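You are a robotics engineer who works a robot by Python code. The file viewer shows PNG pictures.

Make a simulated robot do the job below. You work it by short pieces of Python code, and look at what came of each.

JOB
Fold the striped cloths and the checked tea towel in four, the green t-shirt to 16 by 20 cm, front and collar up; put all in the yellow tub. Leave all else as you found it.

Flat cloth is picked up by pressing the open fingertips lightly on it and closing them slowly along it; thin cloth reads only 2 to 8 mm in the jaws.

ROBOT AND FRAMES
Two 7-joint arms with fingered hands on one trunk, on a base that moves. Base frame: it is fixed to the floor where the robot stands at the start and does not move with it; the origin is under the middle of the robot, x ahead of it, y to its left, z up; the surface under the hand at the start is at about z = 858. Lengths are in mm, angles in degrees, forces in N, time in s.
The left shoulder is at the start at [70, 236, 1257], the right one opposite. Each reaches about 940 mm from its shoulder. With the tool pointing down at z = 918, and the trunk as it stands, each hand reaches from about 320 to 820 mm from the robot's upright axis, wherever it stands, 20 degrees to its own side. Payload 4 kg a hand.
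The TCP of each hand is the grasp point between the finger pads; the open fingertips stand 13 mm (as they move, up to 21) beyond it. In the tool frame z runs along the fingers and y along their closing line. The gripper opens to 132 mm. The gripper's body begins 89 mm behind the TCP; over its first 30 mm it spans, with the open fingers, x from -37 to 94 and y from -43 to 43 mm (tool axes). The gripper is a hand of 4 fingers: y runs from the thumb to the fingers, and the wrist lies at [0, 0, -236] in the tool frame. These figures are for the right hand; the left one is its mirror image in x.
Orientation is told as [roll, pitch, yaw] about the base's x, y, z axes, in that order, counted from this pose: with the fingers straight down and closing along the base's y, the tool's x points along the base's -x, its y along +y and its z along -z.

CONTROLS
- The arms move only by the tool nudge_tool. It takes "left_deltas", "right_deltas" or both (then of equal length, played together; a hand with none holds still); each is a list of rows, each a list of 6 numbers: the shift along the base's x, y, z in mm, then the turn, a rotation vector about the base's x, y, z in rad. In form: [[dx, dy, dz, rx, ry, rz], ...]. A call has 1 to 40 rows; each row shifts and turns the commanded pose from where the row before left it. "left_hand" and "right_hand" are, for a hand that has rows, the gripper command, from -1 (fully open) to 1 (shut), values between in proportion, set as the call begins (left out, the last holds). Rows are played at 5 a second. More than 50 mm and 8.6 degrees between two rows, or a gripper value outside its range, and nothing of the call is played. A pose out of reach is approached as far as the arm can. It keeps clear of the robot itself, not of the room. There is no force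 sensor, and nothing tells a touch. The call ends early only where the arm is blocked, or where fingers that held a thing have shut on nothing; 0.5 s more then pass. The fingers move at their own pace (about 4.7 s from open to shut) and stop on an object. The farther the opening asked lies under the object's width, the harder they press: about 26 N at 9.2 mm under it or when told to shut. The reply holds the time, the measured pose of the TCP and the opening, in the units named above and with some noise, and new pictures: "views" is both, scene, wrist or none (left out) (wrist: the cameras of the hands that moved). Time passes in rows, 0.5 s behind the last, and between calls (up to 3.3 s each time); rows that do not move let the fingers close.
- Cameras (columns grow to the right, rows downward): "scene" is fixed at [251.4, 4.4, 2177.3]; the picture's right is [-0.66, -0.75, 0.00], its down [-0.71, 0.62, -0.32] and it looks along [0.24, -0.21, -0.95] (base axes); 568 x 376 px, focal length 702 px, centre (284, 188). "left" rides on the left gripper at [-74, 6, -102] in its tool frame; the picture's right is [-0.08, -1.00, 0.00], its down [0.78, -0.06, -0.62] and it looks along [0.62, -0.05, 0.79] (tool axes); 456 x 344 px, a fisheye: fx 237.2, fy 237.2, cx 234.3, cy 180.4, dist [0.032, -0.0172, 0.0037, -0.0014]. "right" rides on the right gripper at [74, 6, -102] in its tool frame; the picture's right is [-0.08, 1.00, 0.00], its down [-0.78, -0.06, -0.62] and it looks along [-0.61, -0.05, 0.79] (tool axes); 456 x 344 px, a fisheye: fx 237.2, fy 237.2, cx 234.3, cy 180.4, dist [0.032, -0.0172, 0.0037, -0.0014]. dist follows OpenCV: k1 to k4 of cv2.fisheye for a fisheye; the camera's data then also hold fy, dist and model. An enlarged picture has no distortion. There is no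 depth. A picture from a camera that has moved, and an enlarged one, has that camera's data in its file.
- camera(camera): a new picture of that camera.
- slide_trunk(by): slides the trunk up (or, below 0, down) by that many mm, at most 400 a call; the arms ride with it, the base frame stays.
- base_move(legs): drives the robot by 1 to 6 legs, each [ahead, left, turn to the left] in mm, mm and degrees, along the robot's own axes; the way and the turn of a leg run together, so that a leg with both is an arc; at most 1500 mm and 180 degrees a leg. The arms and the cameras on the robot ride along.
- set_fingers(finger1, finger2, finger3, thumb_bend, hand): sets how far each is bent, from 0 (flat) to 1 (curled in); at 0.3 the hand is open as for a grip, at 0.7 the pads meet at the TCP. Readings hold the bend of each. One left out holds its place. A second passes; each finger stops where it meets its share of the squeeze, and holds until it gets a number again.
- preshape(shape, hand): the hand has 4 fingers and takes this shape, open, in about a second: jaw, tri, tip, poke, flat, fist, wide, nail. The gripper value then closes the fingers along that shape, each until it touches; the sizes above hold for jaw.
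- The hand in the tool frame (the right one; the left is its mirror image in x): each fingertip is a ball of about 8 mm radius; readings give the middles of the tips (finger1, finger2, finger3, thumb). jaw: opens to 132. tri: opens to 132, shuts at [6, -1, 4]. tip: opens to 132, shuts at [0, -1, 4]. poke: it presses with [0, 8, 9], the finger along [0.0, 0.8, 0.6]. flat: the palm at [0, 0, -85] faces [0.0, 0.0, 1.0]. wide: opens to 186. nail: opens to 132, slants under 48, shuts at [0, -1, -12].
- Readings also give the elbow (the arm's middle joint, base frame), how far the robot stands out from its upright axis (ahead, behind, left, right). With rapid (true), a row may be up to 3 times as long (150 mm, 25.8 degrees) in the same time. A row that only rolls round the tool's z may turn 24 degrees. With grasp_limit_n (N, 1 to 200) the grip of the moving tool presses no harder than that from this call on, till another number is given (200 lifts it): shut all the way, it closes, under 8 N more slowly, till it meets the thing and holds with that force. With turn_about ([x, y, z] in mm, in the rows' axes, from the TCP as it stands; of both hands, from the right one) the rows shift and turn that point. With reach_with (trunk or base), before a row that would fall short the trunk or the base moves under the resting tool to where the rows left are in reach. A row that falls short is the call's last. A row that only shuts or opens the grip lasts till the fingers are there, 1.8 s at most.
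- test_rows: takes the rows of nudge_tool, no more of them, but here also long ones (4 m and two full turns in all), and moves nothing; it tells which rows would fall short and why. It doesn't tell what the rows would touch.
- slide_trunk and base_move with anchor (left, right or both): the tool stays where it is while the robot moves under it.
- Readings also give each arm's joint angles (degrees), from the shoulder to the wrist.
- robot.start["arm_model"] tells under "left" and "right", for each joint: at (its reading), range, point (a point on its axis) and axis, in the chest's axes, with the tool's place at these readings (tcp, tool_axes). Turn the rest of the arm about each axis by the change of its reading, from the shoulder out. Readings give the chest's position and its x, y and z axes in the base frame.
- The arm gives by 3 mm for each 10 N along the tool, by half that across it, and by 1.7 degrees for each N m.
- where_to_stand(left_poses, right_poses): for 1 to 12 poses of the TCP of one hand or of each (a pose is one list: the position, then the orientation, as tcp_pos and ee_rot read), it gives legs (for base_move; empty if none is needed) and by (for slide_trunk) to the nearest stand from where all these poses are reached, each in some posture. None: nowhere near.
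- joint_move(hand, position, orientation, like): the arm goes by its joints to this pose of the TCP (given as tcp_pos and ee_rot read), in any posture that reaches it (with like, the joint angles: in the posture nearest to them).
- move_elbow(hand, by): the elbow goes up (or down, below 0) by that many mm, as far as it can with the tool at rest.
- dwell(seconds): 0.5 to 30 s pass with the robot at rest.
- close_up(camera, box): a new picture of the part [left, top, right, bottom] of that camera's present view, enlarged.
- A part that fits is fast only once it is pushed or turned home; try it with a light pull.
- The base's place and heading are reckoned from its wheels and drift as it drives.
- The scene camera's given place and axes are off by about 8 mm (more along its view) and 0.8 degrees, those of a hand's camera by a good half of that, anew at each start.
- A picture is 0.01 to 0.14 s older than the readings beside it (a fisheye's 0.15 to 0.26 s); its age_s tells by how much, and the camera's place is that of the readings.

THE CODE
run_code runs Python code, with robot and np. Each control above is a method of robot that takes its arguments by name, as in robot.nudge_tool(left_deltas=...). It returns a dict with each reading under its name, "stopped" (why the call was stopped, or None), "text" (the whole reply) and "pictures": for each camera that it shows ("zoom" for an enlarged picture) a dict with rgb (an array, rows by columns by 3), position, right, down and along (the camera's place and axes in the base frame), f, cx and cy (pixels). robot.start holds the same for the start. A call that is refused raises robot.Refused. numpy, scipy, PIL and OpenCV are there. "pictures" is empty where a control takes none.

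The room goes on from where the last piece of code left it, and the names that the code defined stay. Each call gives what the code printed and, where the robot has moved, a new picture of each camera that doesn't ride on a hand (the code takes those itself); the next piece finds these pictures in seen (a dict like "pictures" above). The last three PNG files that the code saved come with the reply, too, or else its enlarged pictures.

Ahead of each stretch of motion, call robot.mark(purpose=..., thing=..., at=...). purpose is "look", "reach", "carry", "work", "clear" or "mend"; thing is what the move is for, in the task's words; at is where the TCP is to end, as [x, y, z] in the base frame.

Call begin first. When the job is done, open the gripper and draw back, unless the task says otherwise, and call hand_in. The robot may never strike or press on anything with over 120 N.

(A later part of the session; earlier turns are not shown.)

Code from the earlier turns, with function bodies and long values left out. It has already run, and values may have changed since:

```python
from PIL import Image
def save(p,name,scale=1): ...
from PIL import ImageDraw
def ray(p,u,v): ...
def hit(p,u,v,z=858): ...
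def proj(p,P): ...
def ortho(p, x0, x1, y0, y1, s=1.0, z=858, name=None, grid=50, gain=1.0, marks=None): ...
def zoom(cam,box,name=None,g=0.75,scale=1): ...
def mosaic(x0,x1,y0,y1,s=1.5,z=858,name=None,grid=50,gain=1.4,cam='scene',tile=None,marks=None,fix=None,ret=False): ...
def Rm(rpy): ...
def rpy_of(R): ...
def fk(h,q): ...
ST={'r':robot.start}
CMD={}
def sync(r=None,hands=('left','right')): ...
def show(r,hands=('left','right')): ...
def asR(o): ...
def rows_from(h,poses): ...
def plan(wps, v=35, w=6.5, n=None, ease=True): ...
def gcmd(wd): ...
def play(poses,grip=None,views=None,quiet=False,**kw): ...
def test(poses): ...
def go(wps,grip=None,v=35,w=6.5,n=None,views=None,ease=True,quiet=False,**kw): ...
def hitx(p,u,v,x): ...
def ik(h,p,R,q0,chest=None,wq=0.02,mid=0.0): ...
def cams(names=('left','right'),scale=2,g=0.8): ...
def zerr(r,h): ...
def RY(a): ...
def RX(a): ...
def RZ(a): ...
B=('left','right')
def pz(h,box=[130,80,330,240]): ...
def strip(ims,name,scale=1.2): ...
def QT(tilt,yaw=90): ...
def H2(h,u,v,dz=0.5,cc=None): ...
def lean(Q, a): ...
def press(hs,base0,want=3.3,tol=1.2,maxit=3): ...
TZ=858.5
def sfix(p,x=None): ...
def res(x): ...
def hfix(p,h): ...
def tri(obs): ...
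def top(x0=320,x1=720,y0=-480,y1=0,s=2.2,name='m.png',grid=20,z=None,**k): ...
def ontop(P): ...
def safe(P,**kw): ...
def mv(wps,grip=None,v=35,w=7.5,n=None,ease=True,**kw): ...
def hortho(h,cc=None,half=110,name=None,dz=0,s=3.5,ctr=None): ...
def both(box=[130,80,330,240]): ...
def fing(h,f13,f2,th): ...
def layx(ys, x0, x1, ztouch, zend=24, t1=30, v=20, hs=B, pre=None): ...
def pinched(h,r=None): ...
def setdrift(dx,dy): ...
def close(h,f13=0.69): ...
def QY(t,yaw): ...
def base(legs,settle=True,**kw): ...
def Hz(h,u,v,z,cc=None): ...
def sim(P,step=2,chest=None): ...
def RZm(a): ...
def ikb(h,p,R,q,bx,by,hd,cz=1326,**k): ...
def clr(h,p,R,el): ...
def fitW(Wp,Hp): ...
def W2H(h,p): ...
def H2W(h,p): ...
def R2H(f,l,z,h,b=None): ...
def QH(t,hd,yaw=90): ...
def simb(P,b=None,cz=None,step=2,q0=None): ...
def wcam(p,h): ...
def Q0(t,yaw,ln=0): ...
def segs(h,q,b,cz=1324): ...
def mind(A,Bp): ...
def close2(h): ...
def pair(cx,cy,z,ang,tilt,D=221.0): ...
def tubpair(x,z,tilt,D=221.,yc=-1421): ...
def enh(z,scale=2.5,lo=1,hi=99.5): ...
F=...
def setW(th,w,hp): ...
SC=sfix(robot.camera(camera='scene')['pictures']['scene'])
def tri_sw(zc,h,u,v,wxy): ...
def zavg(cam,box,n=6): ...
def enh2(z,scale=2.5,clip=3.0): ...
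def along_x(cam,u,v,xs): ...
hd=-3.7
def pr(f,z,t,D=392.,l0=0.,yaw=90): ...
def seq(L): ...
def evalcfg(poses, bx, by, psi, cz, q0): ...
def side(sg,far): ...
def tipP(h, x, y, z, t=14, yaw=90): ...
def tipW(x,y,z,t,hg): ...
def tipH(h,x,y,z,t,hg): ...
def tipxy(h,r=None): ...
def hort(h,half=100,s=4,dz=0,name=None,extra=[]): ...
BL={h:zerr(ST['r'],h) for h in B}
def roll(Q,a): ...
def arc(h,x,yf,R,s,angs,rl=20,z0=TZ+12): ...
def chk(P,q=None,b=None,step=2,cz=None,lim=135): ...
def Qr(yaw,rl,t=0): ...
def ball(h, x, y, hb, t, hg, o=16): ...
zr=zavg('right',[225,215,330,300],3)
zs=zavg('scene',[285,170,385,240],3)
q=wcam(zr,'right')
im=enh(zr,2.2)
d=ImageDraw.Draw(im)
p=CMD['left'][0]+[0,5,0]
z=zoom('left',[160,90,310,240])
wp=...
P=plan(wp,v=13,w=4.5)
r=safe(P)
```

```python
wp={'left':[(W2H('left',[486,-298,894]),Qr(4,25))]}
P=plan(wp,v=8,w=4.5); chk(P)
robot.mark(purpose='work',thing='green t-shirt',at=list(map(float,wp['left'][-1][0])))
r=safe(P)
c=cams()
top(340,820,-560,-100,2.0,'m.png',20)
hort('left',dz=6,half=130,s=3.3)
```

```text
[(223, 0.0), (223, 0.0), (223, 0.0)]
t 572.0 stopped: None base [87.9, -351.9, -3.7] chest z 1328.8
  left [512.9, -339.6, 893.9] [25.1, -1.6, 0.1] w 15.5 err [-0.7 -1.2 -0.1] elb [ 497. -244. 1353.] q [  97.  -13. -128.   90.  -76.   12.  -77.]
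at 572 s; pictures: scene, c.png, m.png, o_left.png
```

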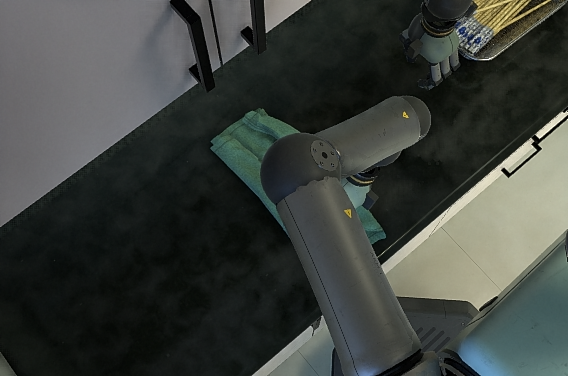

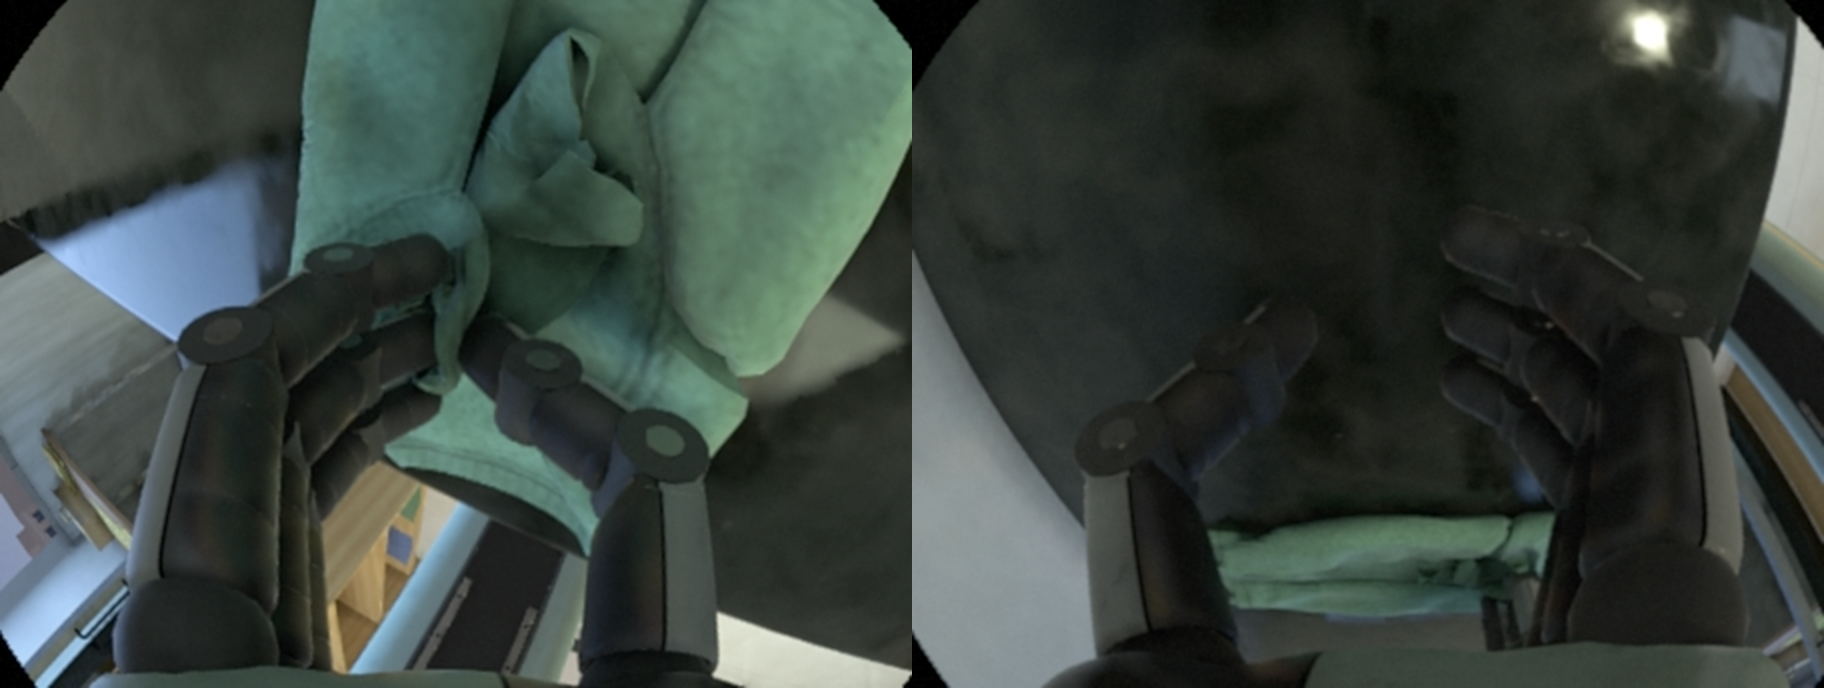

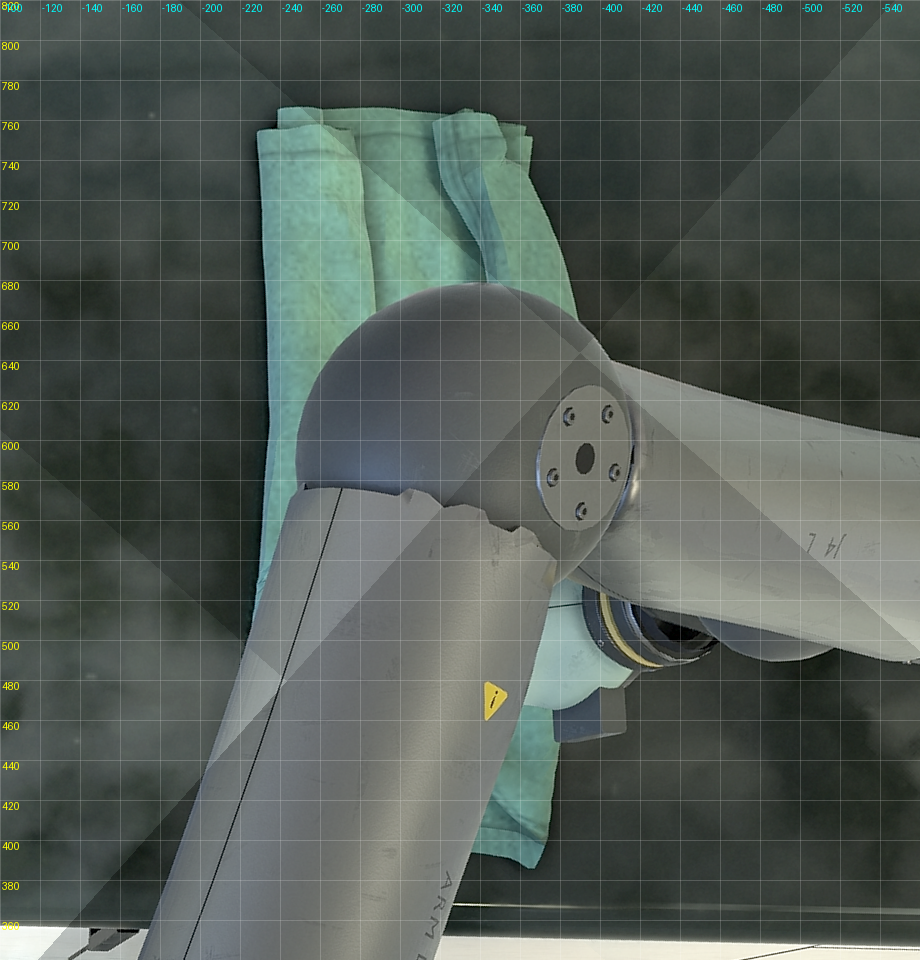

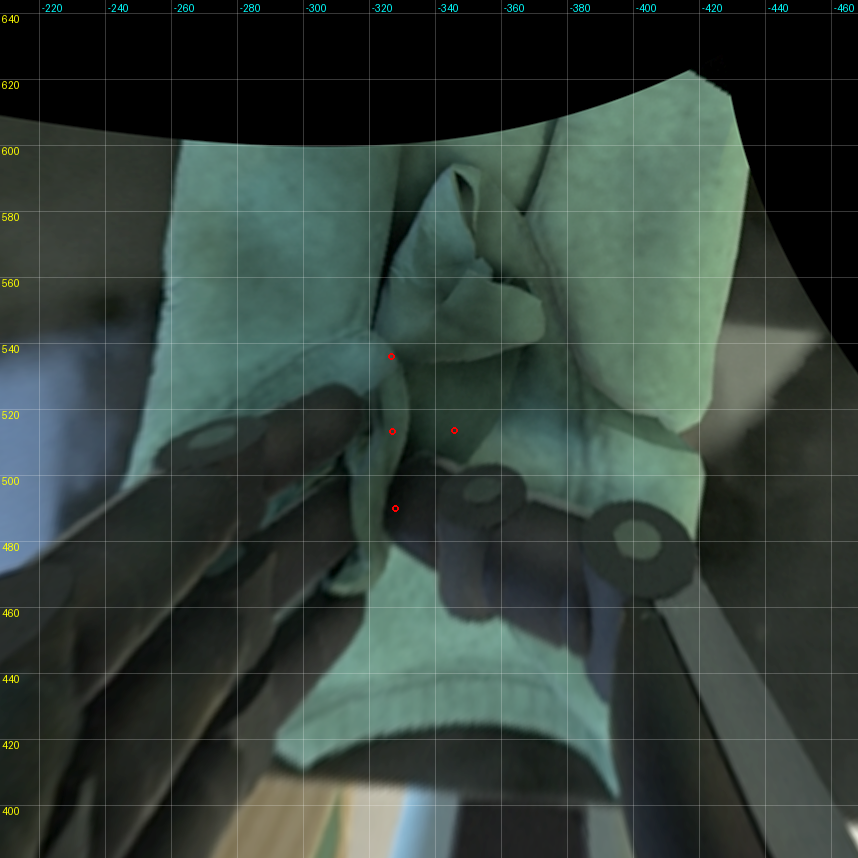

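```python
robot.mark(purpose='clear',thing='green t-shirt',at=list(map(float,W2H('left',[640,-130,965]))))
r=fing('left',.58,.58,.64)
wp={'left':[(W2H('left',[486,-312,918]),Qr(4,22)),(W2H('left',[520,-280,965]),Qr(20,10)),(W2H('left',[640,-130,965]),Qr(60,0,4))],
    'right':[(W2H('right',[590,-615,962]),None),(W2H('right',[615,-570,965]),Qr(95,0,2)),(W2H('right',[650,-490,965]),Qr(105,0,4))]}
P=plan(wp,v=26,w=7); chk(P)
r=safe(P,grip={'left':40,'right':40})
c=cams()
top(340,820,-560,-100,2.2,'m.png',20)
```

```text
left 573.4 None [[-23.1, 28.5, 5.1], [-0.2, 29.2, 4.5], [23.0, 28.2, 4.9], [-0.8, -18.7, 3.7]] [0.57, 0.57, 0.57, 0.64] zerr -0.1
[(225, 0.0), (240, 0.0), (257, 0.0), (275, 0.0), (305, 0.0), (342, 0.0), (351, 0.0)]
t 577.3 stopped: None base [87.9, -351.9, -3.7] chest z 1329.3
  left [676.6, -181.2, 964.7] [-3.6, -2.0, 56.4] w 40.1 err [-1.2 -0.8 -0.3] elb [ 484.   21. 1395.] q [ 105.   32. -123.   94.  -62.    7.  -58.]
  right [665.8, -540.5, 973.5] [-3.8, 1.0, 101.5] w 39.1 err [-1.4 -0.1  1.5] elb [ 454. -737. 1374.] q [ 100.   26. -114.   88.  -69.    6.  -43.]
at 577 s; pictures: scene, c.png, m.png
```

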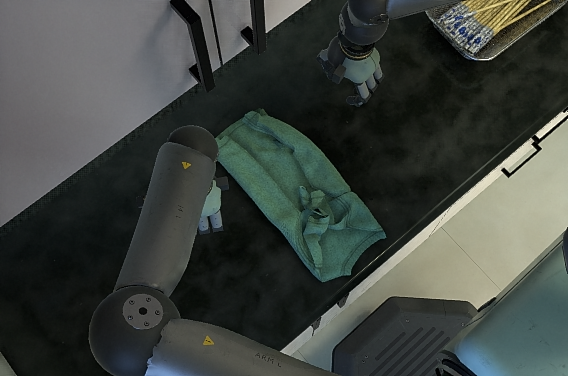

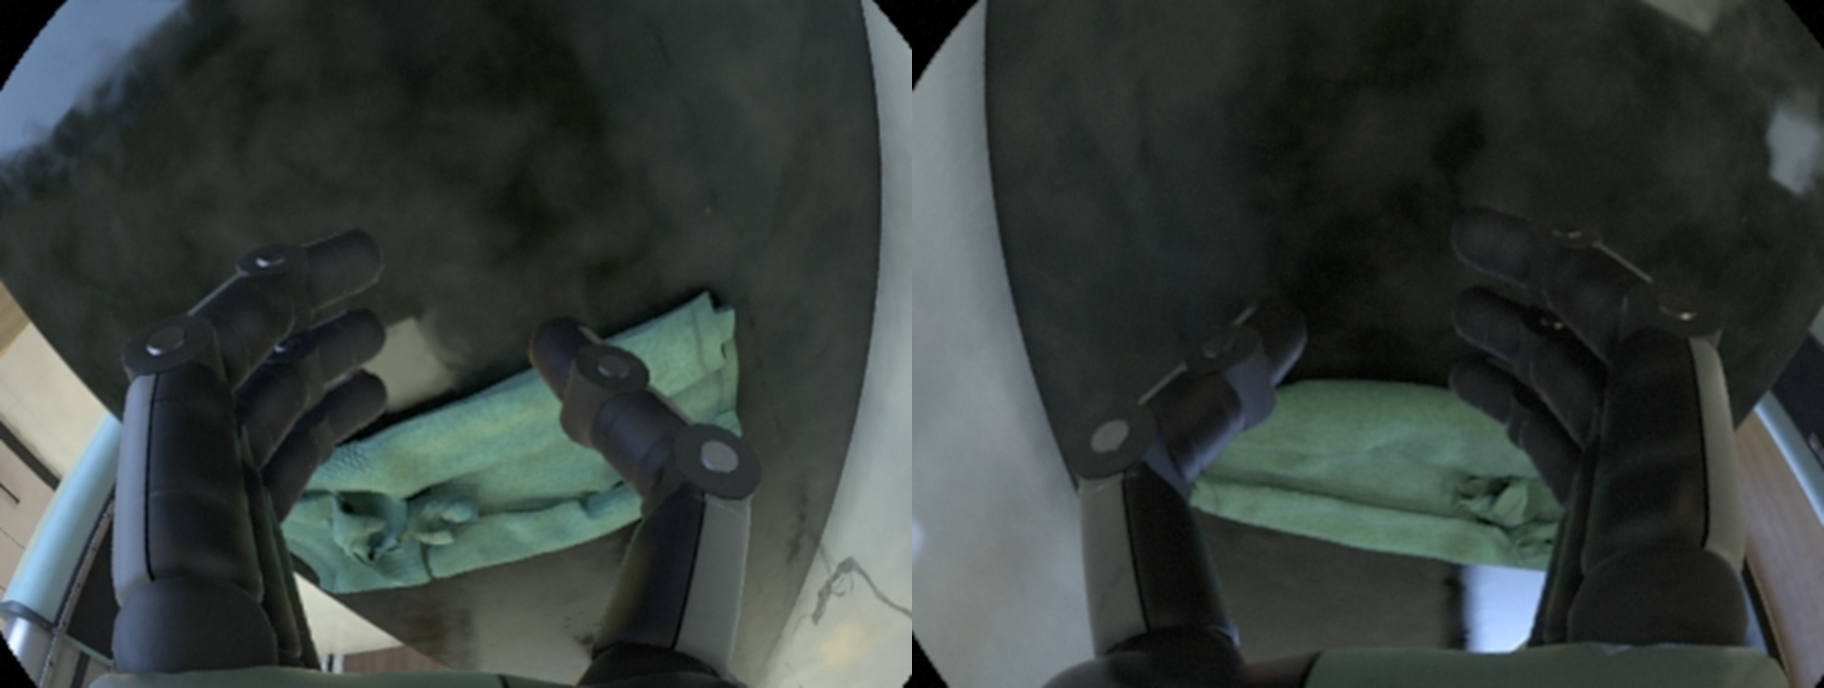

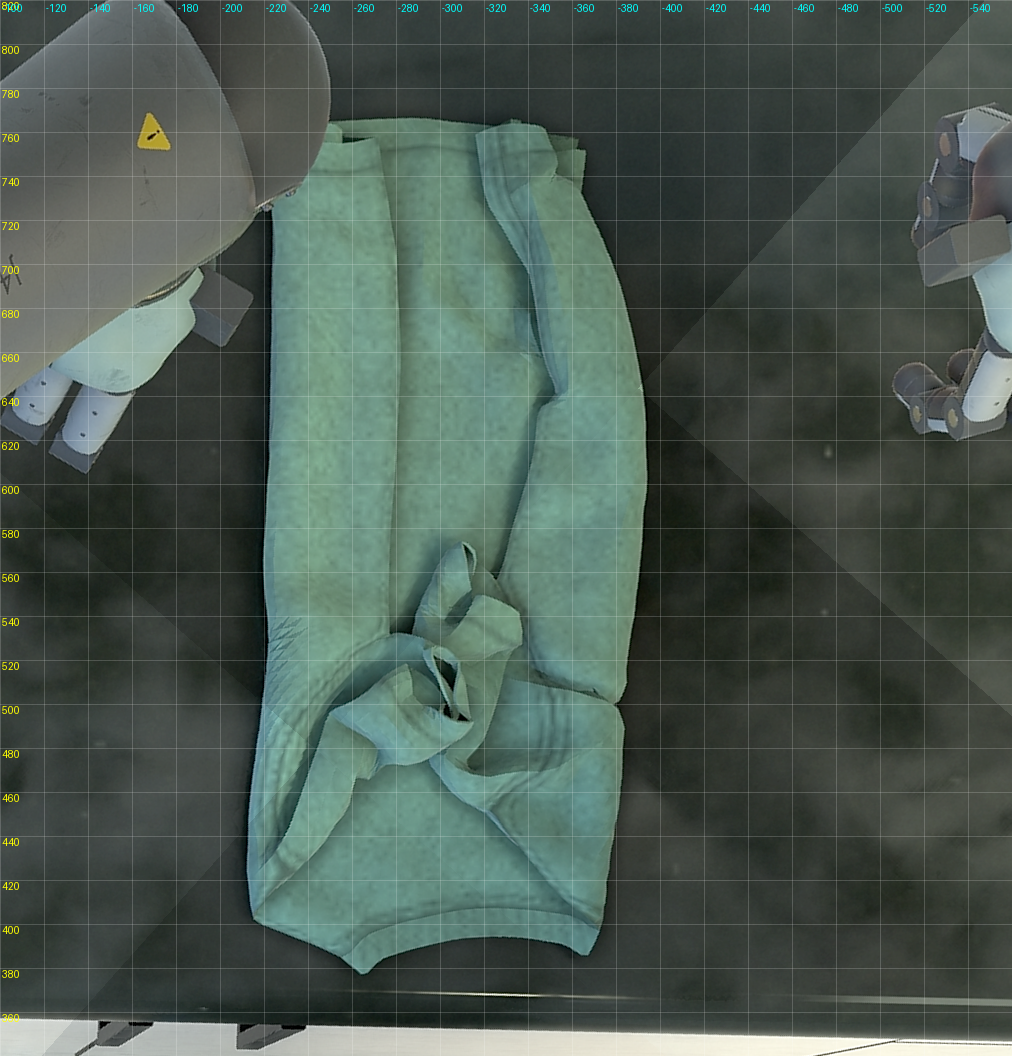

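```python
def Qp(h,t,rl=6,ln=0): return roll(lean(QH(t,hd),ln),-rl if h=='left' else rl)
wp={'left':[(W2H('left',[715,-205,940]),Qr(80,-4,2)),(W2H('left',[746,-236,905]),Qp('left',0,6,2))],
    'right':[(W2H('right',[715,-395,940]),Qr(95,4,2)),(W2H('right',[742,-354,905]),Qp('right',0,6,2))]}
P=plan(wp,v=22,w=7); q=chk(P)
# dry run of the fold path
def fp(x,z,t,rl,yl=-236,yr=-354): return {'left':(W2H('left',[x,yl,z]),Qp('left',t,rl)),'right':(W2H('right',[x,yr,z]),Qp('right',t,rl))}
F=[fp(746,872,0,6),fp(720,950,8,7),fp(600,1030,18,9),fp(490,980,24,11),fp(440,905,24,12)]
q2=chk({h:[f[h] for f in F] for h in B},q,step=1); print({h:np.round(q2[h]) for h in B})
robot.mark(purpose='reach',thing='green t-shirt',at=list(map(float,wp['left'][-1][0]-[0,0,32])))
r=safe(P,grip={'left':40,'right':40})
c=cams()
for h in B: hort(h,dz=5,half=90,s=4.4); BL[h]=zerr(ST['r'],h)
```

```text
[(315, 0.0), (257, 0.0), (200, 0.0), (148, 0.0), (114, 0.0)]
Traceback (most recent call last):
  File "code218", line 4, in <module>
    P=plan(wp,v=22,w=7); q=chk(P)
                           ~~~^^^
  File "code202", line 11, in chk
    if min(o[0] for o in out)<lim: raise RuntimeError('arms too near')
                                   ^^^^^^^^^^^^^^^^^^^^^^^^^^^^^^^^^^^
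RuntimeError: arms too near
at 577 s; pictures: none, as the robot has not moved
```

```python
def chk2(P,q=None,b=None,step=2,cz=None,lim=140):
    b=b or ST['r']['robot x, y, heading']; cz=cz or ST['r']['chest position'][2]
    q=q or {h:np.array(ST['r'][h+'_joint angles'],float) for h in B}; q=dict(q); N=len(list(P.values())[0]); out=[]
    for i in range(N):
        S={};E={}
        for h in B:
            if h in P: q[h],E[h],el=ikb(h,P[h][i][0],P[h][i][1],q[h],b[0],b[1],b[2],cz)
            S[h]=segs(h,q[h],b,cz)
        if i%step==step-1 or i==N-1: out.append((mind(S['left'][:-1],S['right'][:-1]),int(np.linalg.norm(S['left'][-1]-S['right'][-1])),round(float(max(E.values())),1)))
    print(out)
    if min(o[0] for o in out)<lim: raise RuntimeError('arms too near')
    return q
print(np.round(Qp('left',0,6)[:,2],2),np.round(Qp('right',0,6)[:,2],2))
q=chk2(P,lim=0)
print(np.round(segs('left',q['left'],ST['r']['robot x, y, heading'],1329)),np.round(segs('right',q['right'],ST['r']['robot x, y, heading'],1329)))
def fp(x,z,t,rl,yl=-236,yr=-354): return {'left':(W2H('left',[x,yl,z]),Qp('left',t,rl)),'right':(W2H('right',[x,yr,z]),Qp('right',t,rl))}
F=[fp(746,872,0,6),fp(720,950,8,7),fp(600,1030,18,9),fp(490,980,24,11),fp(440,905,24,12)]
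q2=chk2({h:[f[h] for f in F] for h in B},q,step=1,lim=0); print({h:np.round(q2[h]) for h in B})
```

```text
[-0.01 -0.1  -0.99] [ 0.01  0.1  -0.99]
[(315, 319, 0.0), (263, 257, 0.0), (213, 200, 0.0), (153, 147, 0.0), (114, 118, 0.0)]
[[ 171. -119. 1329.]
 [ 514. -177. 1295.]
 [ 754. -294. 1206.]
 [ 787. -269. 1140.]
 [ 784. -274. 1085.]
 [ 777. -293.  905.]] [[ 141. -589. 1330.]
 [ 475. -502. 1280.]
 [ 727. -405. 1201.]
 [ 774. -436. 1147.]
 [ 773. -430. 1092.]
 [ 768. -410.  912.]]
[(122, 118, 0.0), (162, 118, 0.1), (172, 118, 0.0), (181, 118, 0.0), (187, 118, 0.0)]
{'left': array([  88.,   34., -123.,  137.,  -54.,  -50.,    2.]), 'right': array([  93.,   11., -123.,  130.,  -62.,  -44.,   26.])}
at 577 s; pictures: none, as the robot has not moved
```

```python
wp={'left':[(W2H('left',[715,-205,940]),Qr(80,-7,2)),(W2H('left',[746,-236,905]),Qp('left',0,10,3))],
    'right':[(W2H('right',[715,-395,940]),Qr(95,7,2)),(W2H('right',[742,-354,905]),Qp('right',0,10,3))]}
P=plan(wp,v=22,w=7); q=chk2(P)
robot.mark(purpose='reach',thing='green t-shirt',at=list(map(float,wp['left'][-1][0]-[0,0,32])))
r=safe(P,grip={'left':40,'right':40})
c=cams()
for h in B: hort(h,dz=5,half=90,s=4.4); BL[h]=zerr(ST['r'],h); print(tipxy(h).tolist())
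```

```text
[(322, 319, 0.0), (280, 257, 0.0), (241, 200, 0.0), (189, 147, 0.0), (149, 118, 0.0)]
t 580.6 stopped: None base [87.9, -351.9, -3.7] chest z 1329.7
  left [775.7, -293.8, 904.9] [2.8, 10.3, 86.5] w 40.1 err [-1.3 -0.9 -0.1] elb [ 518. -150. 1298.] q [  88.    3. -122.   36.  -62.   34.  -49.]
  right [767.1, -411.4, 913.0] [3.0, -9.9, 86.3] w 39.1 err [-0.4 -1.   1. ] elb [ 478. -513. 1279.] q [  85.  -13. -132.   20.  -62.   45.  -45.]
[[748.6, -270.2, 897.5], [746.8, -293.5, 901.0], [746.3, -315.6, 905.0], [804.3, -297.1, 899.2]]
[[737.9, -431.9, 906.6], [738.5, -409.0, 909.2], [739.7, -386.9, 914.2], [795.9, -412.5, 907.6]]
at 581 s; pictures: scene, c.png, o_left.png, o_right.png
```

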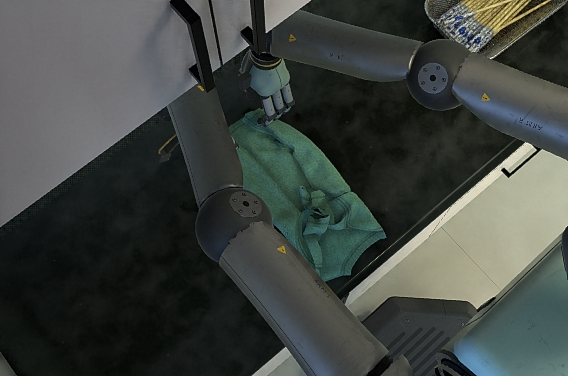

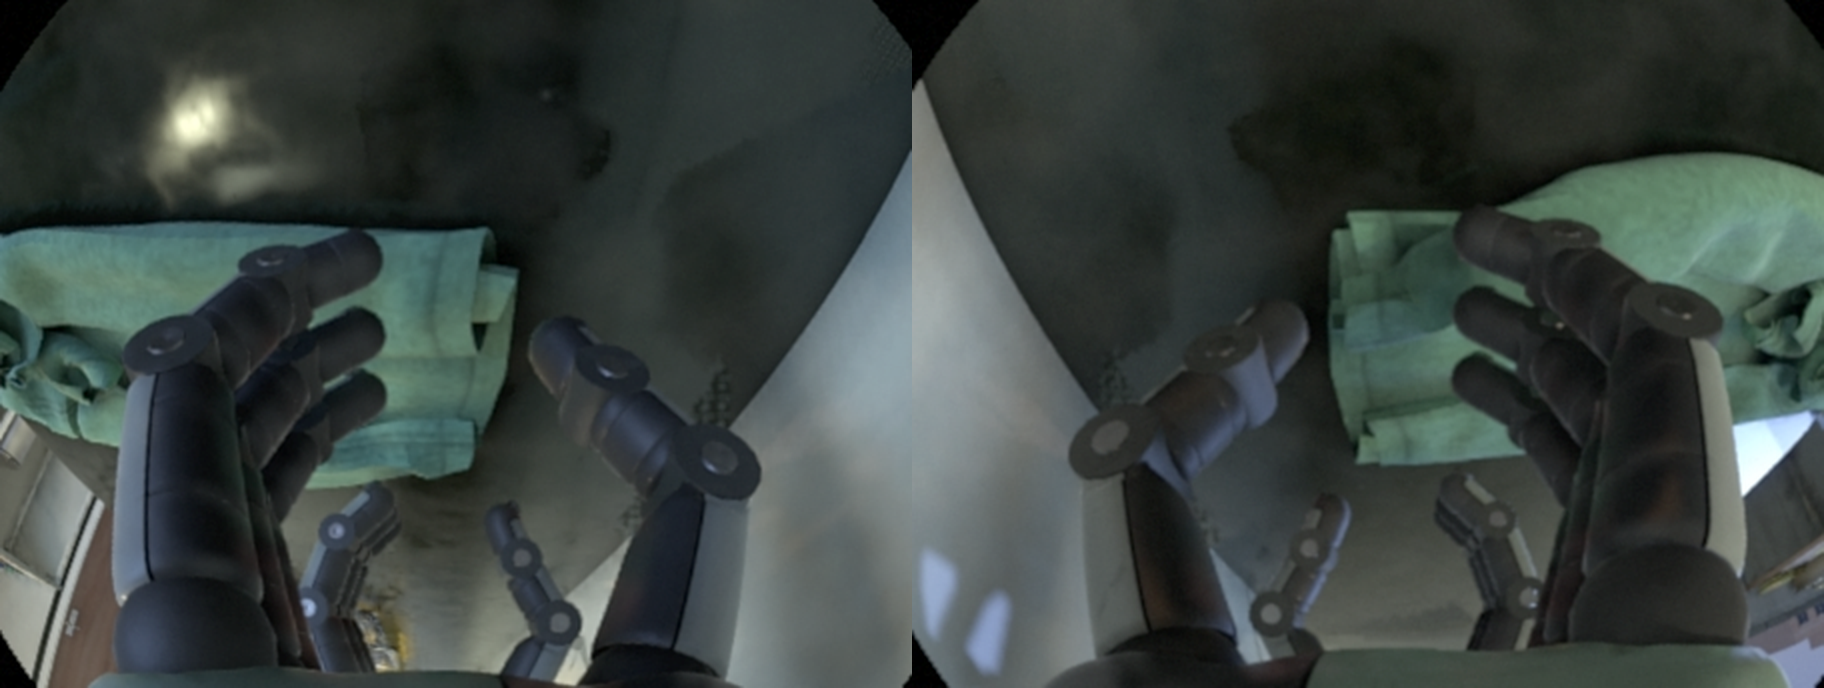

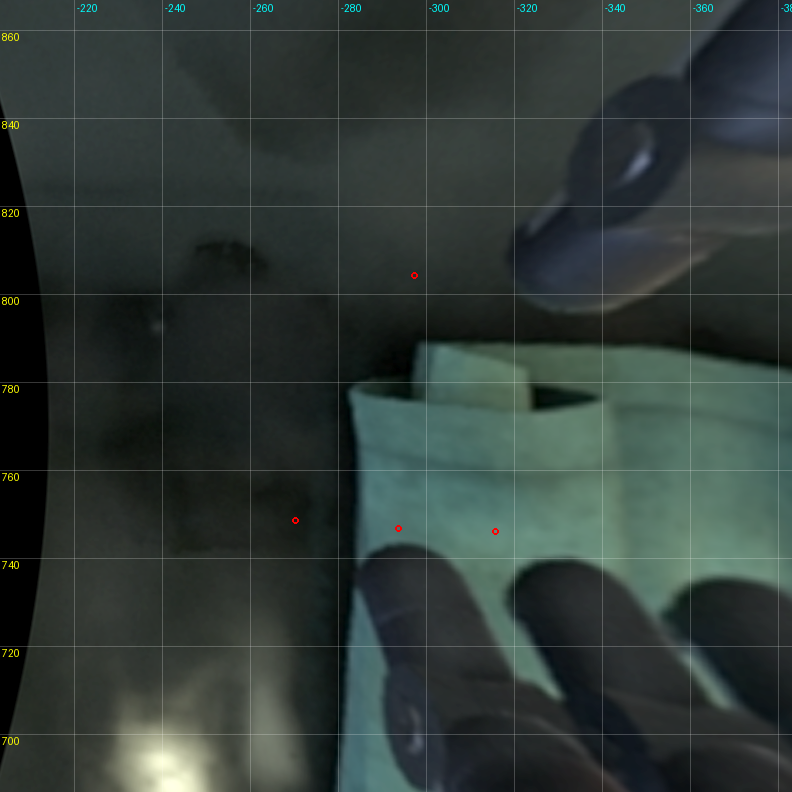

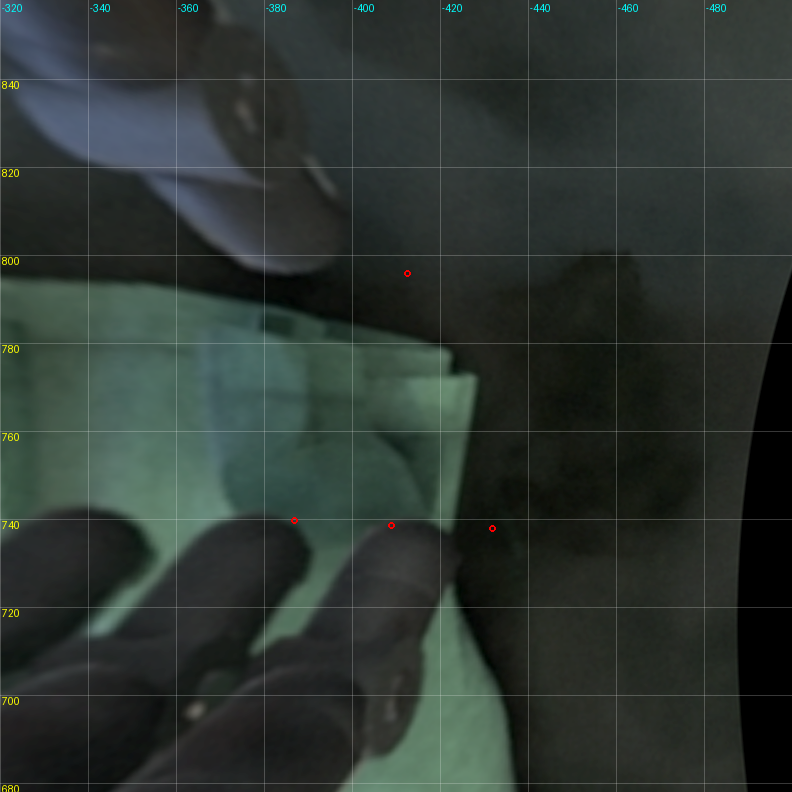

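```python
pl=CMD['left'][0]+[-6,-8,0]; pl[2]=874.5; pr_=CMD['right'][0]+[-5,3,0]; pr_[2]=881
wp={'left':[(pl+[0,0,14],Qp('left',0,12,3.5)),(pl,None)],'right':[(pr_+[0,0,14],Qp('right',0,12,3.5)),(pr_,None)]}
P=plan(wp,v=10); q=chk2(P,lim=130); test(P); print({h:np.round(q[h]) for h in B})
```

```text
[(150, 109, 0.0), (156, 107, 0.0), (156, 107, 0.0)]
every row is in reach
{'left': array([  83.,   -2., -130.,   27.,  -56.,   42.,  -48.]), 'right': array([  81.,  -13., -141.,   17.,  -50.,   52.,  -36.])}
at 581 s; pictures: scene
```

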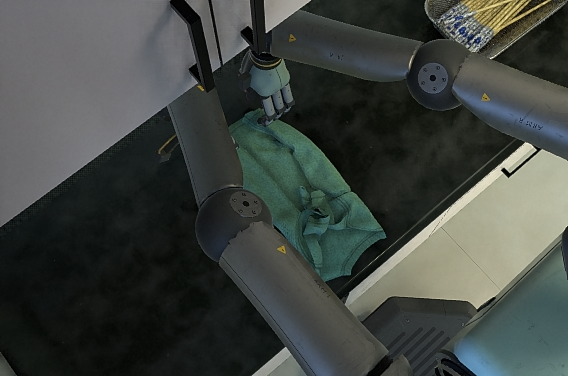

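```python
robot.mark(purpose='reach',thing='green t-shirt',at=list(map(float,pl)))
r=safe(P)
print({h:round(zerr(r,h)-BL[h],1) for h in B})
press(B,BL,want=2.4,tol=1.1,maxit=1)
print({h:round(zerr(ST['r'],h)-BL[h],1) for h in B})
for h in B: print(tipxy(h).tolist())
c=cams()
```

```text
t 582.0 stopped: None base [87.9, -351.9, -3.7] chest z 1329.9
  left [769.9, -301.3, 874.8] [3.3, 11.8, 86.4] w 40.1 err [-1.1 -0.4  0.3] elb [ 514. -159. 1276.] q [  84.    2. -124.   33.  -59.   35.  -49.]
  right [761.4, -407.9, 882.8] [3.4, -11.9, 86.3] w 39.3 err [-1.1 -0.5  1.8] elb [ 477. -522. 1265.] q [  82.  -11. -133.   22.  -56.   45.  -41.]
{'left': np.float64(0.4), 'right': np.float64(0.8)}
t 582.8 stopped: None base [87.9, -351.9, -3.7] chest z 1330.2
  left [769.6, -301.3, 874.5] [3.4, 11.7, 86.5] w 39.9 err [-1.4 -0.4  2. ] elb [ 514. -162. 1275.] q [  84.    1. -124.   32.  -59.   36.  -49.]
  right [761.3, -407.7, 881.9] [3.4, -11.9, 86.2] w 39.5 err [-1.2 -0.3  2.5] elb [ 476. -521. 1264.] q [  82.  -11. -134.   22.  -55.   45.  -41.]
{'left': np.float64(2.1), 'right': np.float64(1.5)}
[[742.5, -277.8, 866.9], [740.7, -301.0, 870.9], [740.1, -323.0, 875.4], [798.1, -304.8, 868.5]]
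[[732.0, -427.9, 874.9], [733.7, -404.5, 878.3], [734.0, -383.2, 884.1], [790.1, -408.6, 876.4]]
at 583 s; pictures: scene, c.png
```

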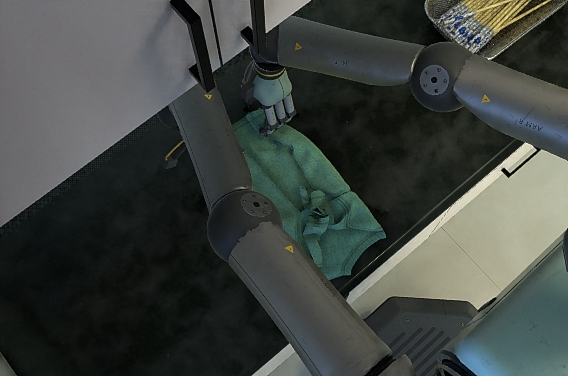

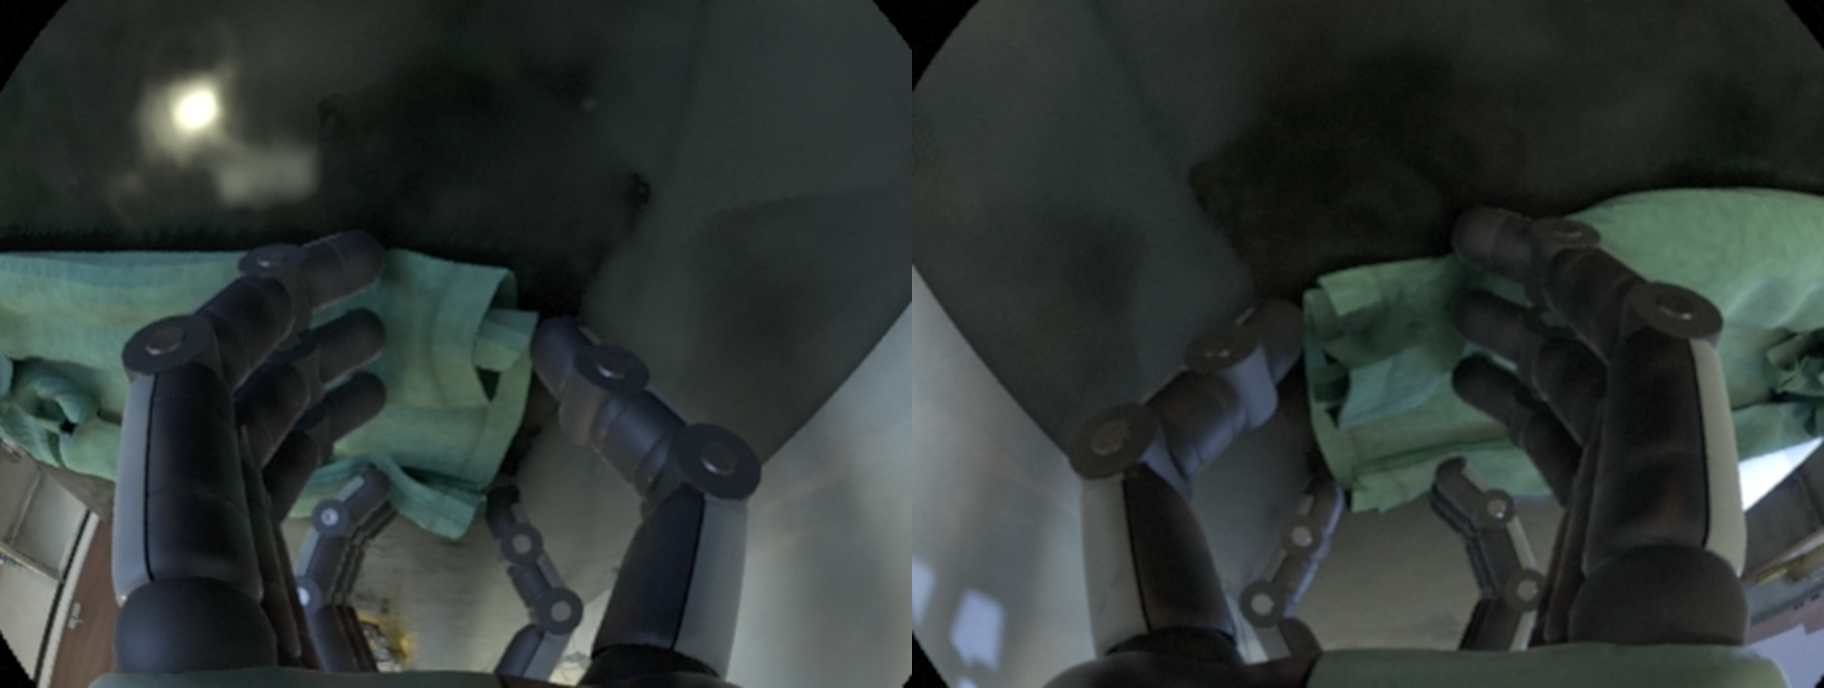

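```python
for h in B: fing(h,.64,.64,.64)
for h in B: close2(h)
print({h:round(pinched(h),1) for h in B})
c=cams()
z=zoom('left',[160,90,310,240]); z2=zoom('right',[150,80,300,230])
I=Image.new('RGB',(1640,820)); I.paste(enh(z,1.8),(0,0)); I.paste(enh(z2,1.8),(820,0)); I.save('z1.png')
top(340,820,-560,-100,2.0,'m.png',20)
```

```text
left 583.8 None [[-22.9, 25.3, 6.0], [0.5, 18.9, 6.7], [23.2, 17.3, 5.2], [-0.5, -20.4, 2.7]] [0.59, 0.64, 0.64, 0.64] zerr 3.3
right 584.8 None [[23.5, 17.8, 4.6], [-0.5, 20.0, 4.3], [-23.0, 18.2, 5.4], [0.5, -20.1, 4.5]] [0.64, 0.63, 0.64, 0.64] zerr 2.9
left 585.9 None [[-23.3, 22.7, 7.2], [-0.6, 11.7, 5.0], [23.2, 11.6, 5.1], [0.1, -8.2, 3.1]] [0.61, 0.68, 0.68, 0.7] zerr 4.3
right 586.9 None [[22.2, 11.0, 4.8], [0.0, 11.9, 4.8], [-23.3, 11.7, 5.1], [-0.4, -8.8, 1.9]] [0.68, 0.67, 0.68, 0.69] zerr 3.5
{'left': np.float64(20.0), 'right': np.float64(20.9)}
at 587 s; pictures: scene, c.png, z1.png, m.png
```

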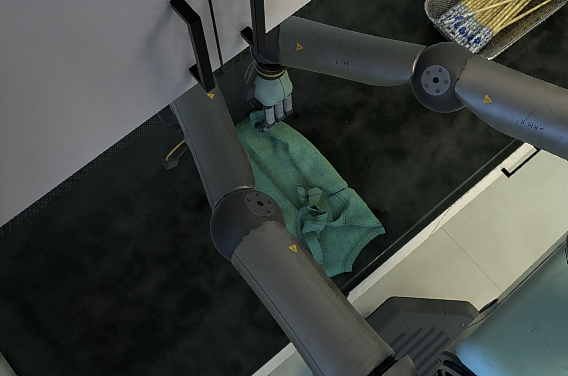

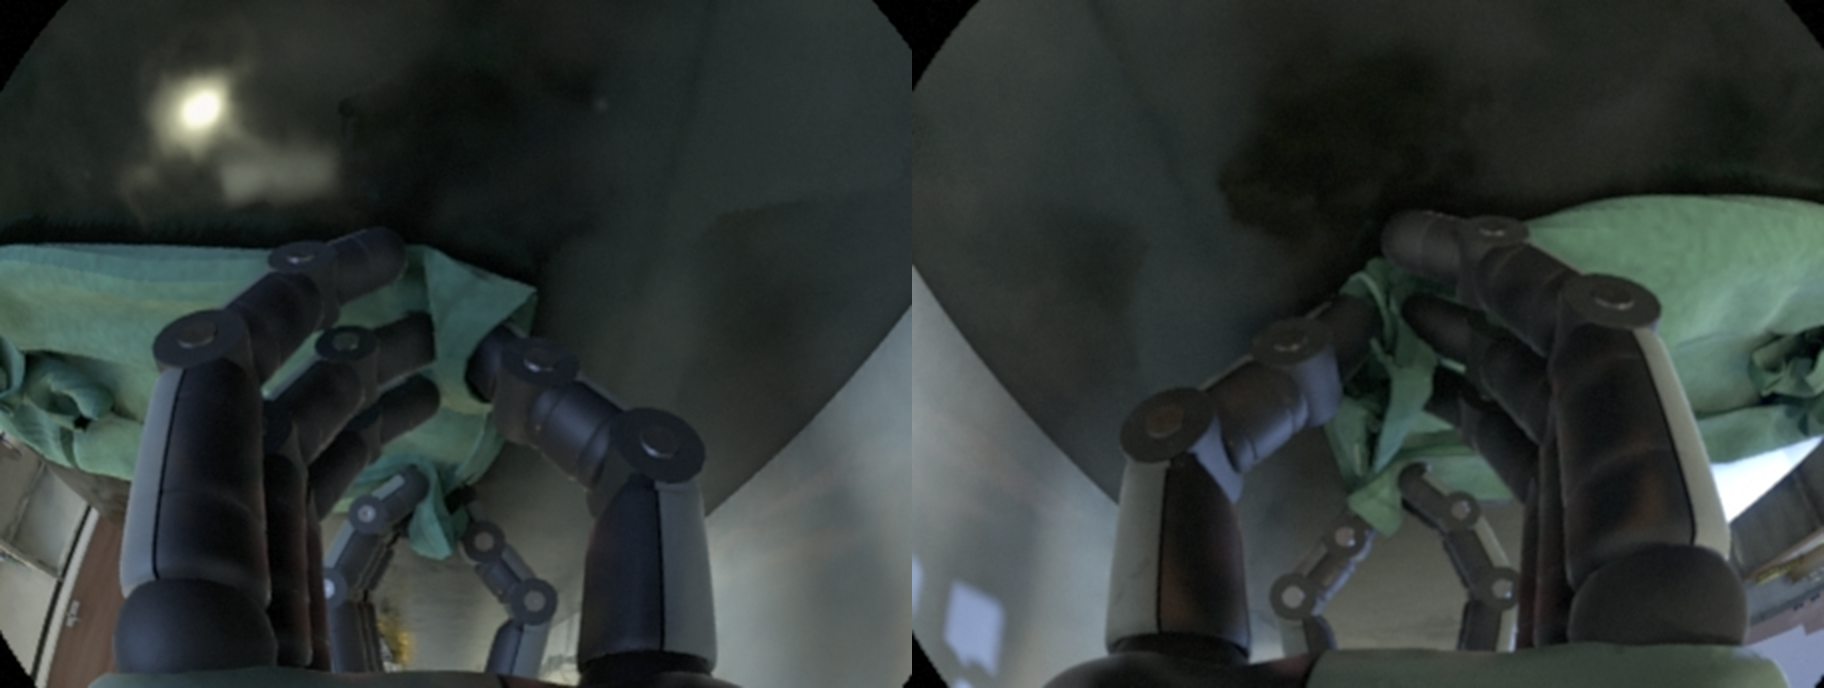

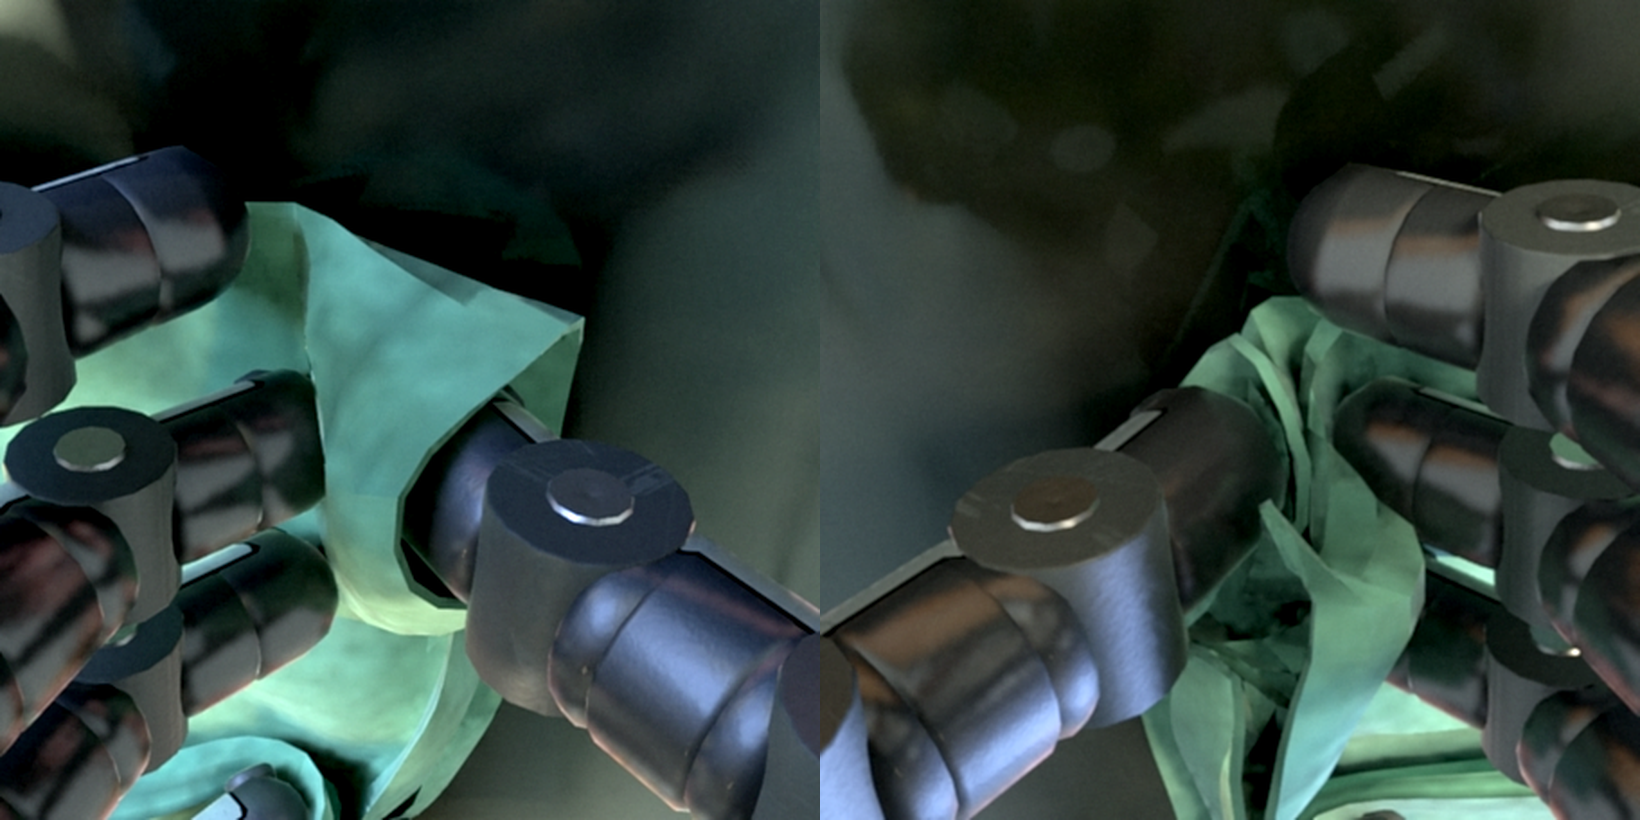

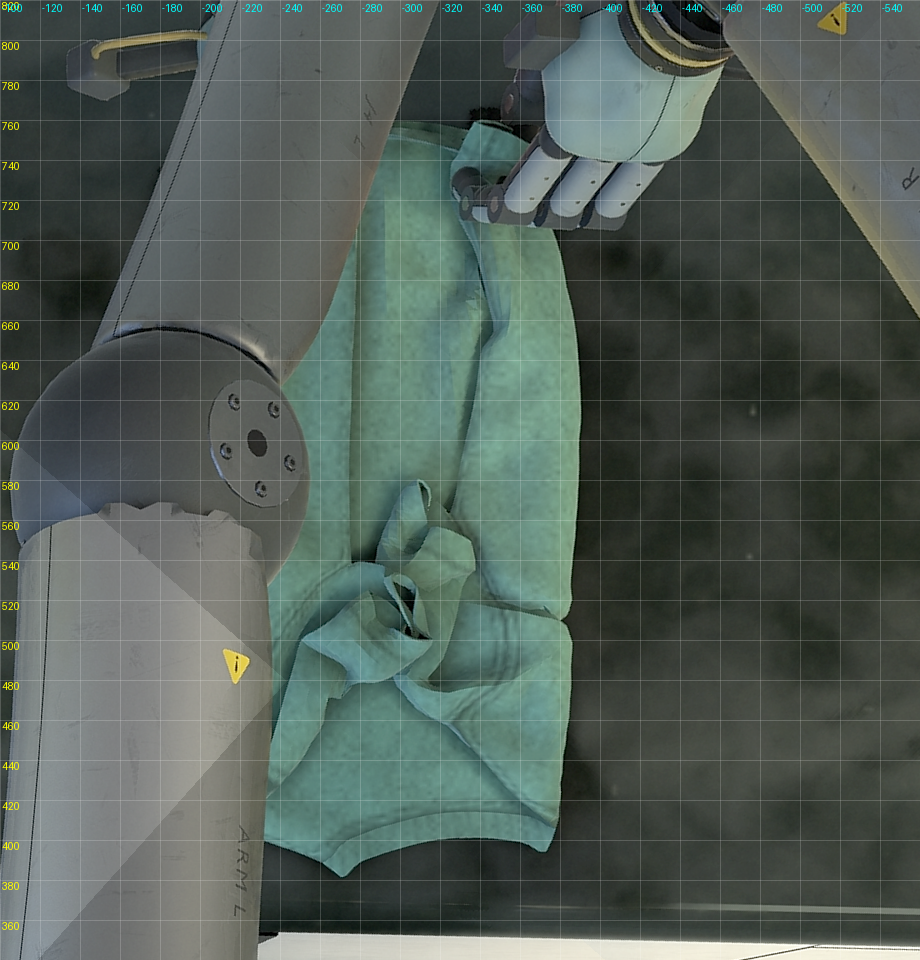

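```python
wl=H2W('left',CMD['left'][0]); wr=H2W('right',CMD['right'][0]); print(wl,wr)
def fp(x,z,t,rl=12,yl=wl[1],yr=wr[1]): return {'left':(W2H('left',[x+1.5,yl,z]),Qp('left',t,rl)),'right':(W2H('right',[x-1.5,yr,z]),Qp('right',t,rl))}
wp=seq([fp(731,915,3),fp(690,975,10),fp(625,1008,18),fp(560,1008,24)])
P=plan(wp,v=17,w=4); chk2(P)
robot.mark(purpose='work',thing='green t-shirt',at=list(map(float,fp(450,905,28)['left'][0])))
r=safe(P)
print({h:round(pinched(h),1) for h in B})
c=cams()
z=zoom('scene',[220,110,420,300]); enh(z,2).save('z1.png')
```

```text
[ 740.5 -244.4  872.5] [ 736.8 -351.3  872.4]
[(181, 107, 0.0), (182, 106, 0.0), (182, 106, 0.0), (181, 107, 0.0), (180, 107, 0.0), (179, 107, 0.0), (178, 107, 0.0), (176, 107, 0.0), (176, 107, 0.0)]
t 591.5 stopped: None base [87.9, -351.9, -3.7] chest z 1339.1
  left [590.9, -290.9, 1007.8] [-23.7, 12.1, 86.4] w 17.0 err [-1.4 -1.2 -0.2] elb [ 474.   52. 1361.] q [  96.   38. -106.  126.  -63.  -27.   -4.]
  right [583.4, -396.1, 1015.9] [-23.8, -12.1, 86.5] w 16.0 err [-1.2  0.1  0.9] elb [ 462. -728. 1343.] q [ 91.  25. -98. 120. -73. -28.   5.]
{'left': np.float64(20.0), 'right': np.float64(20.7)}
at 592 s; pictures: scene, c.png, z1.png
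```

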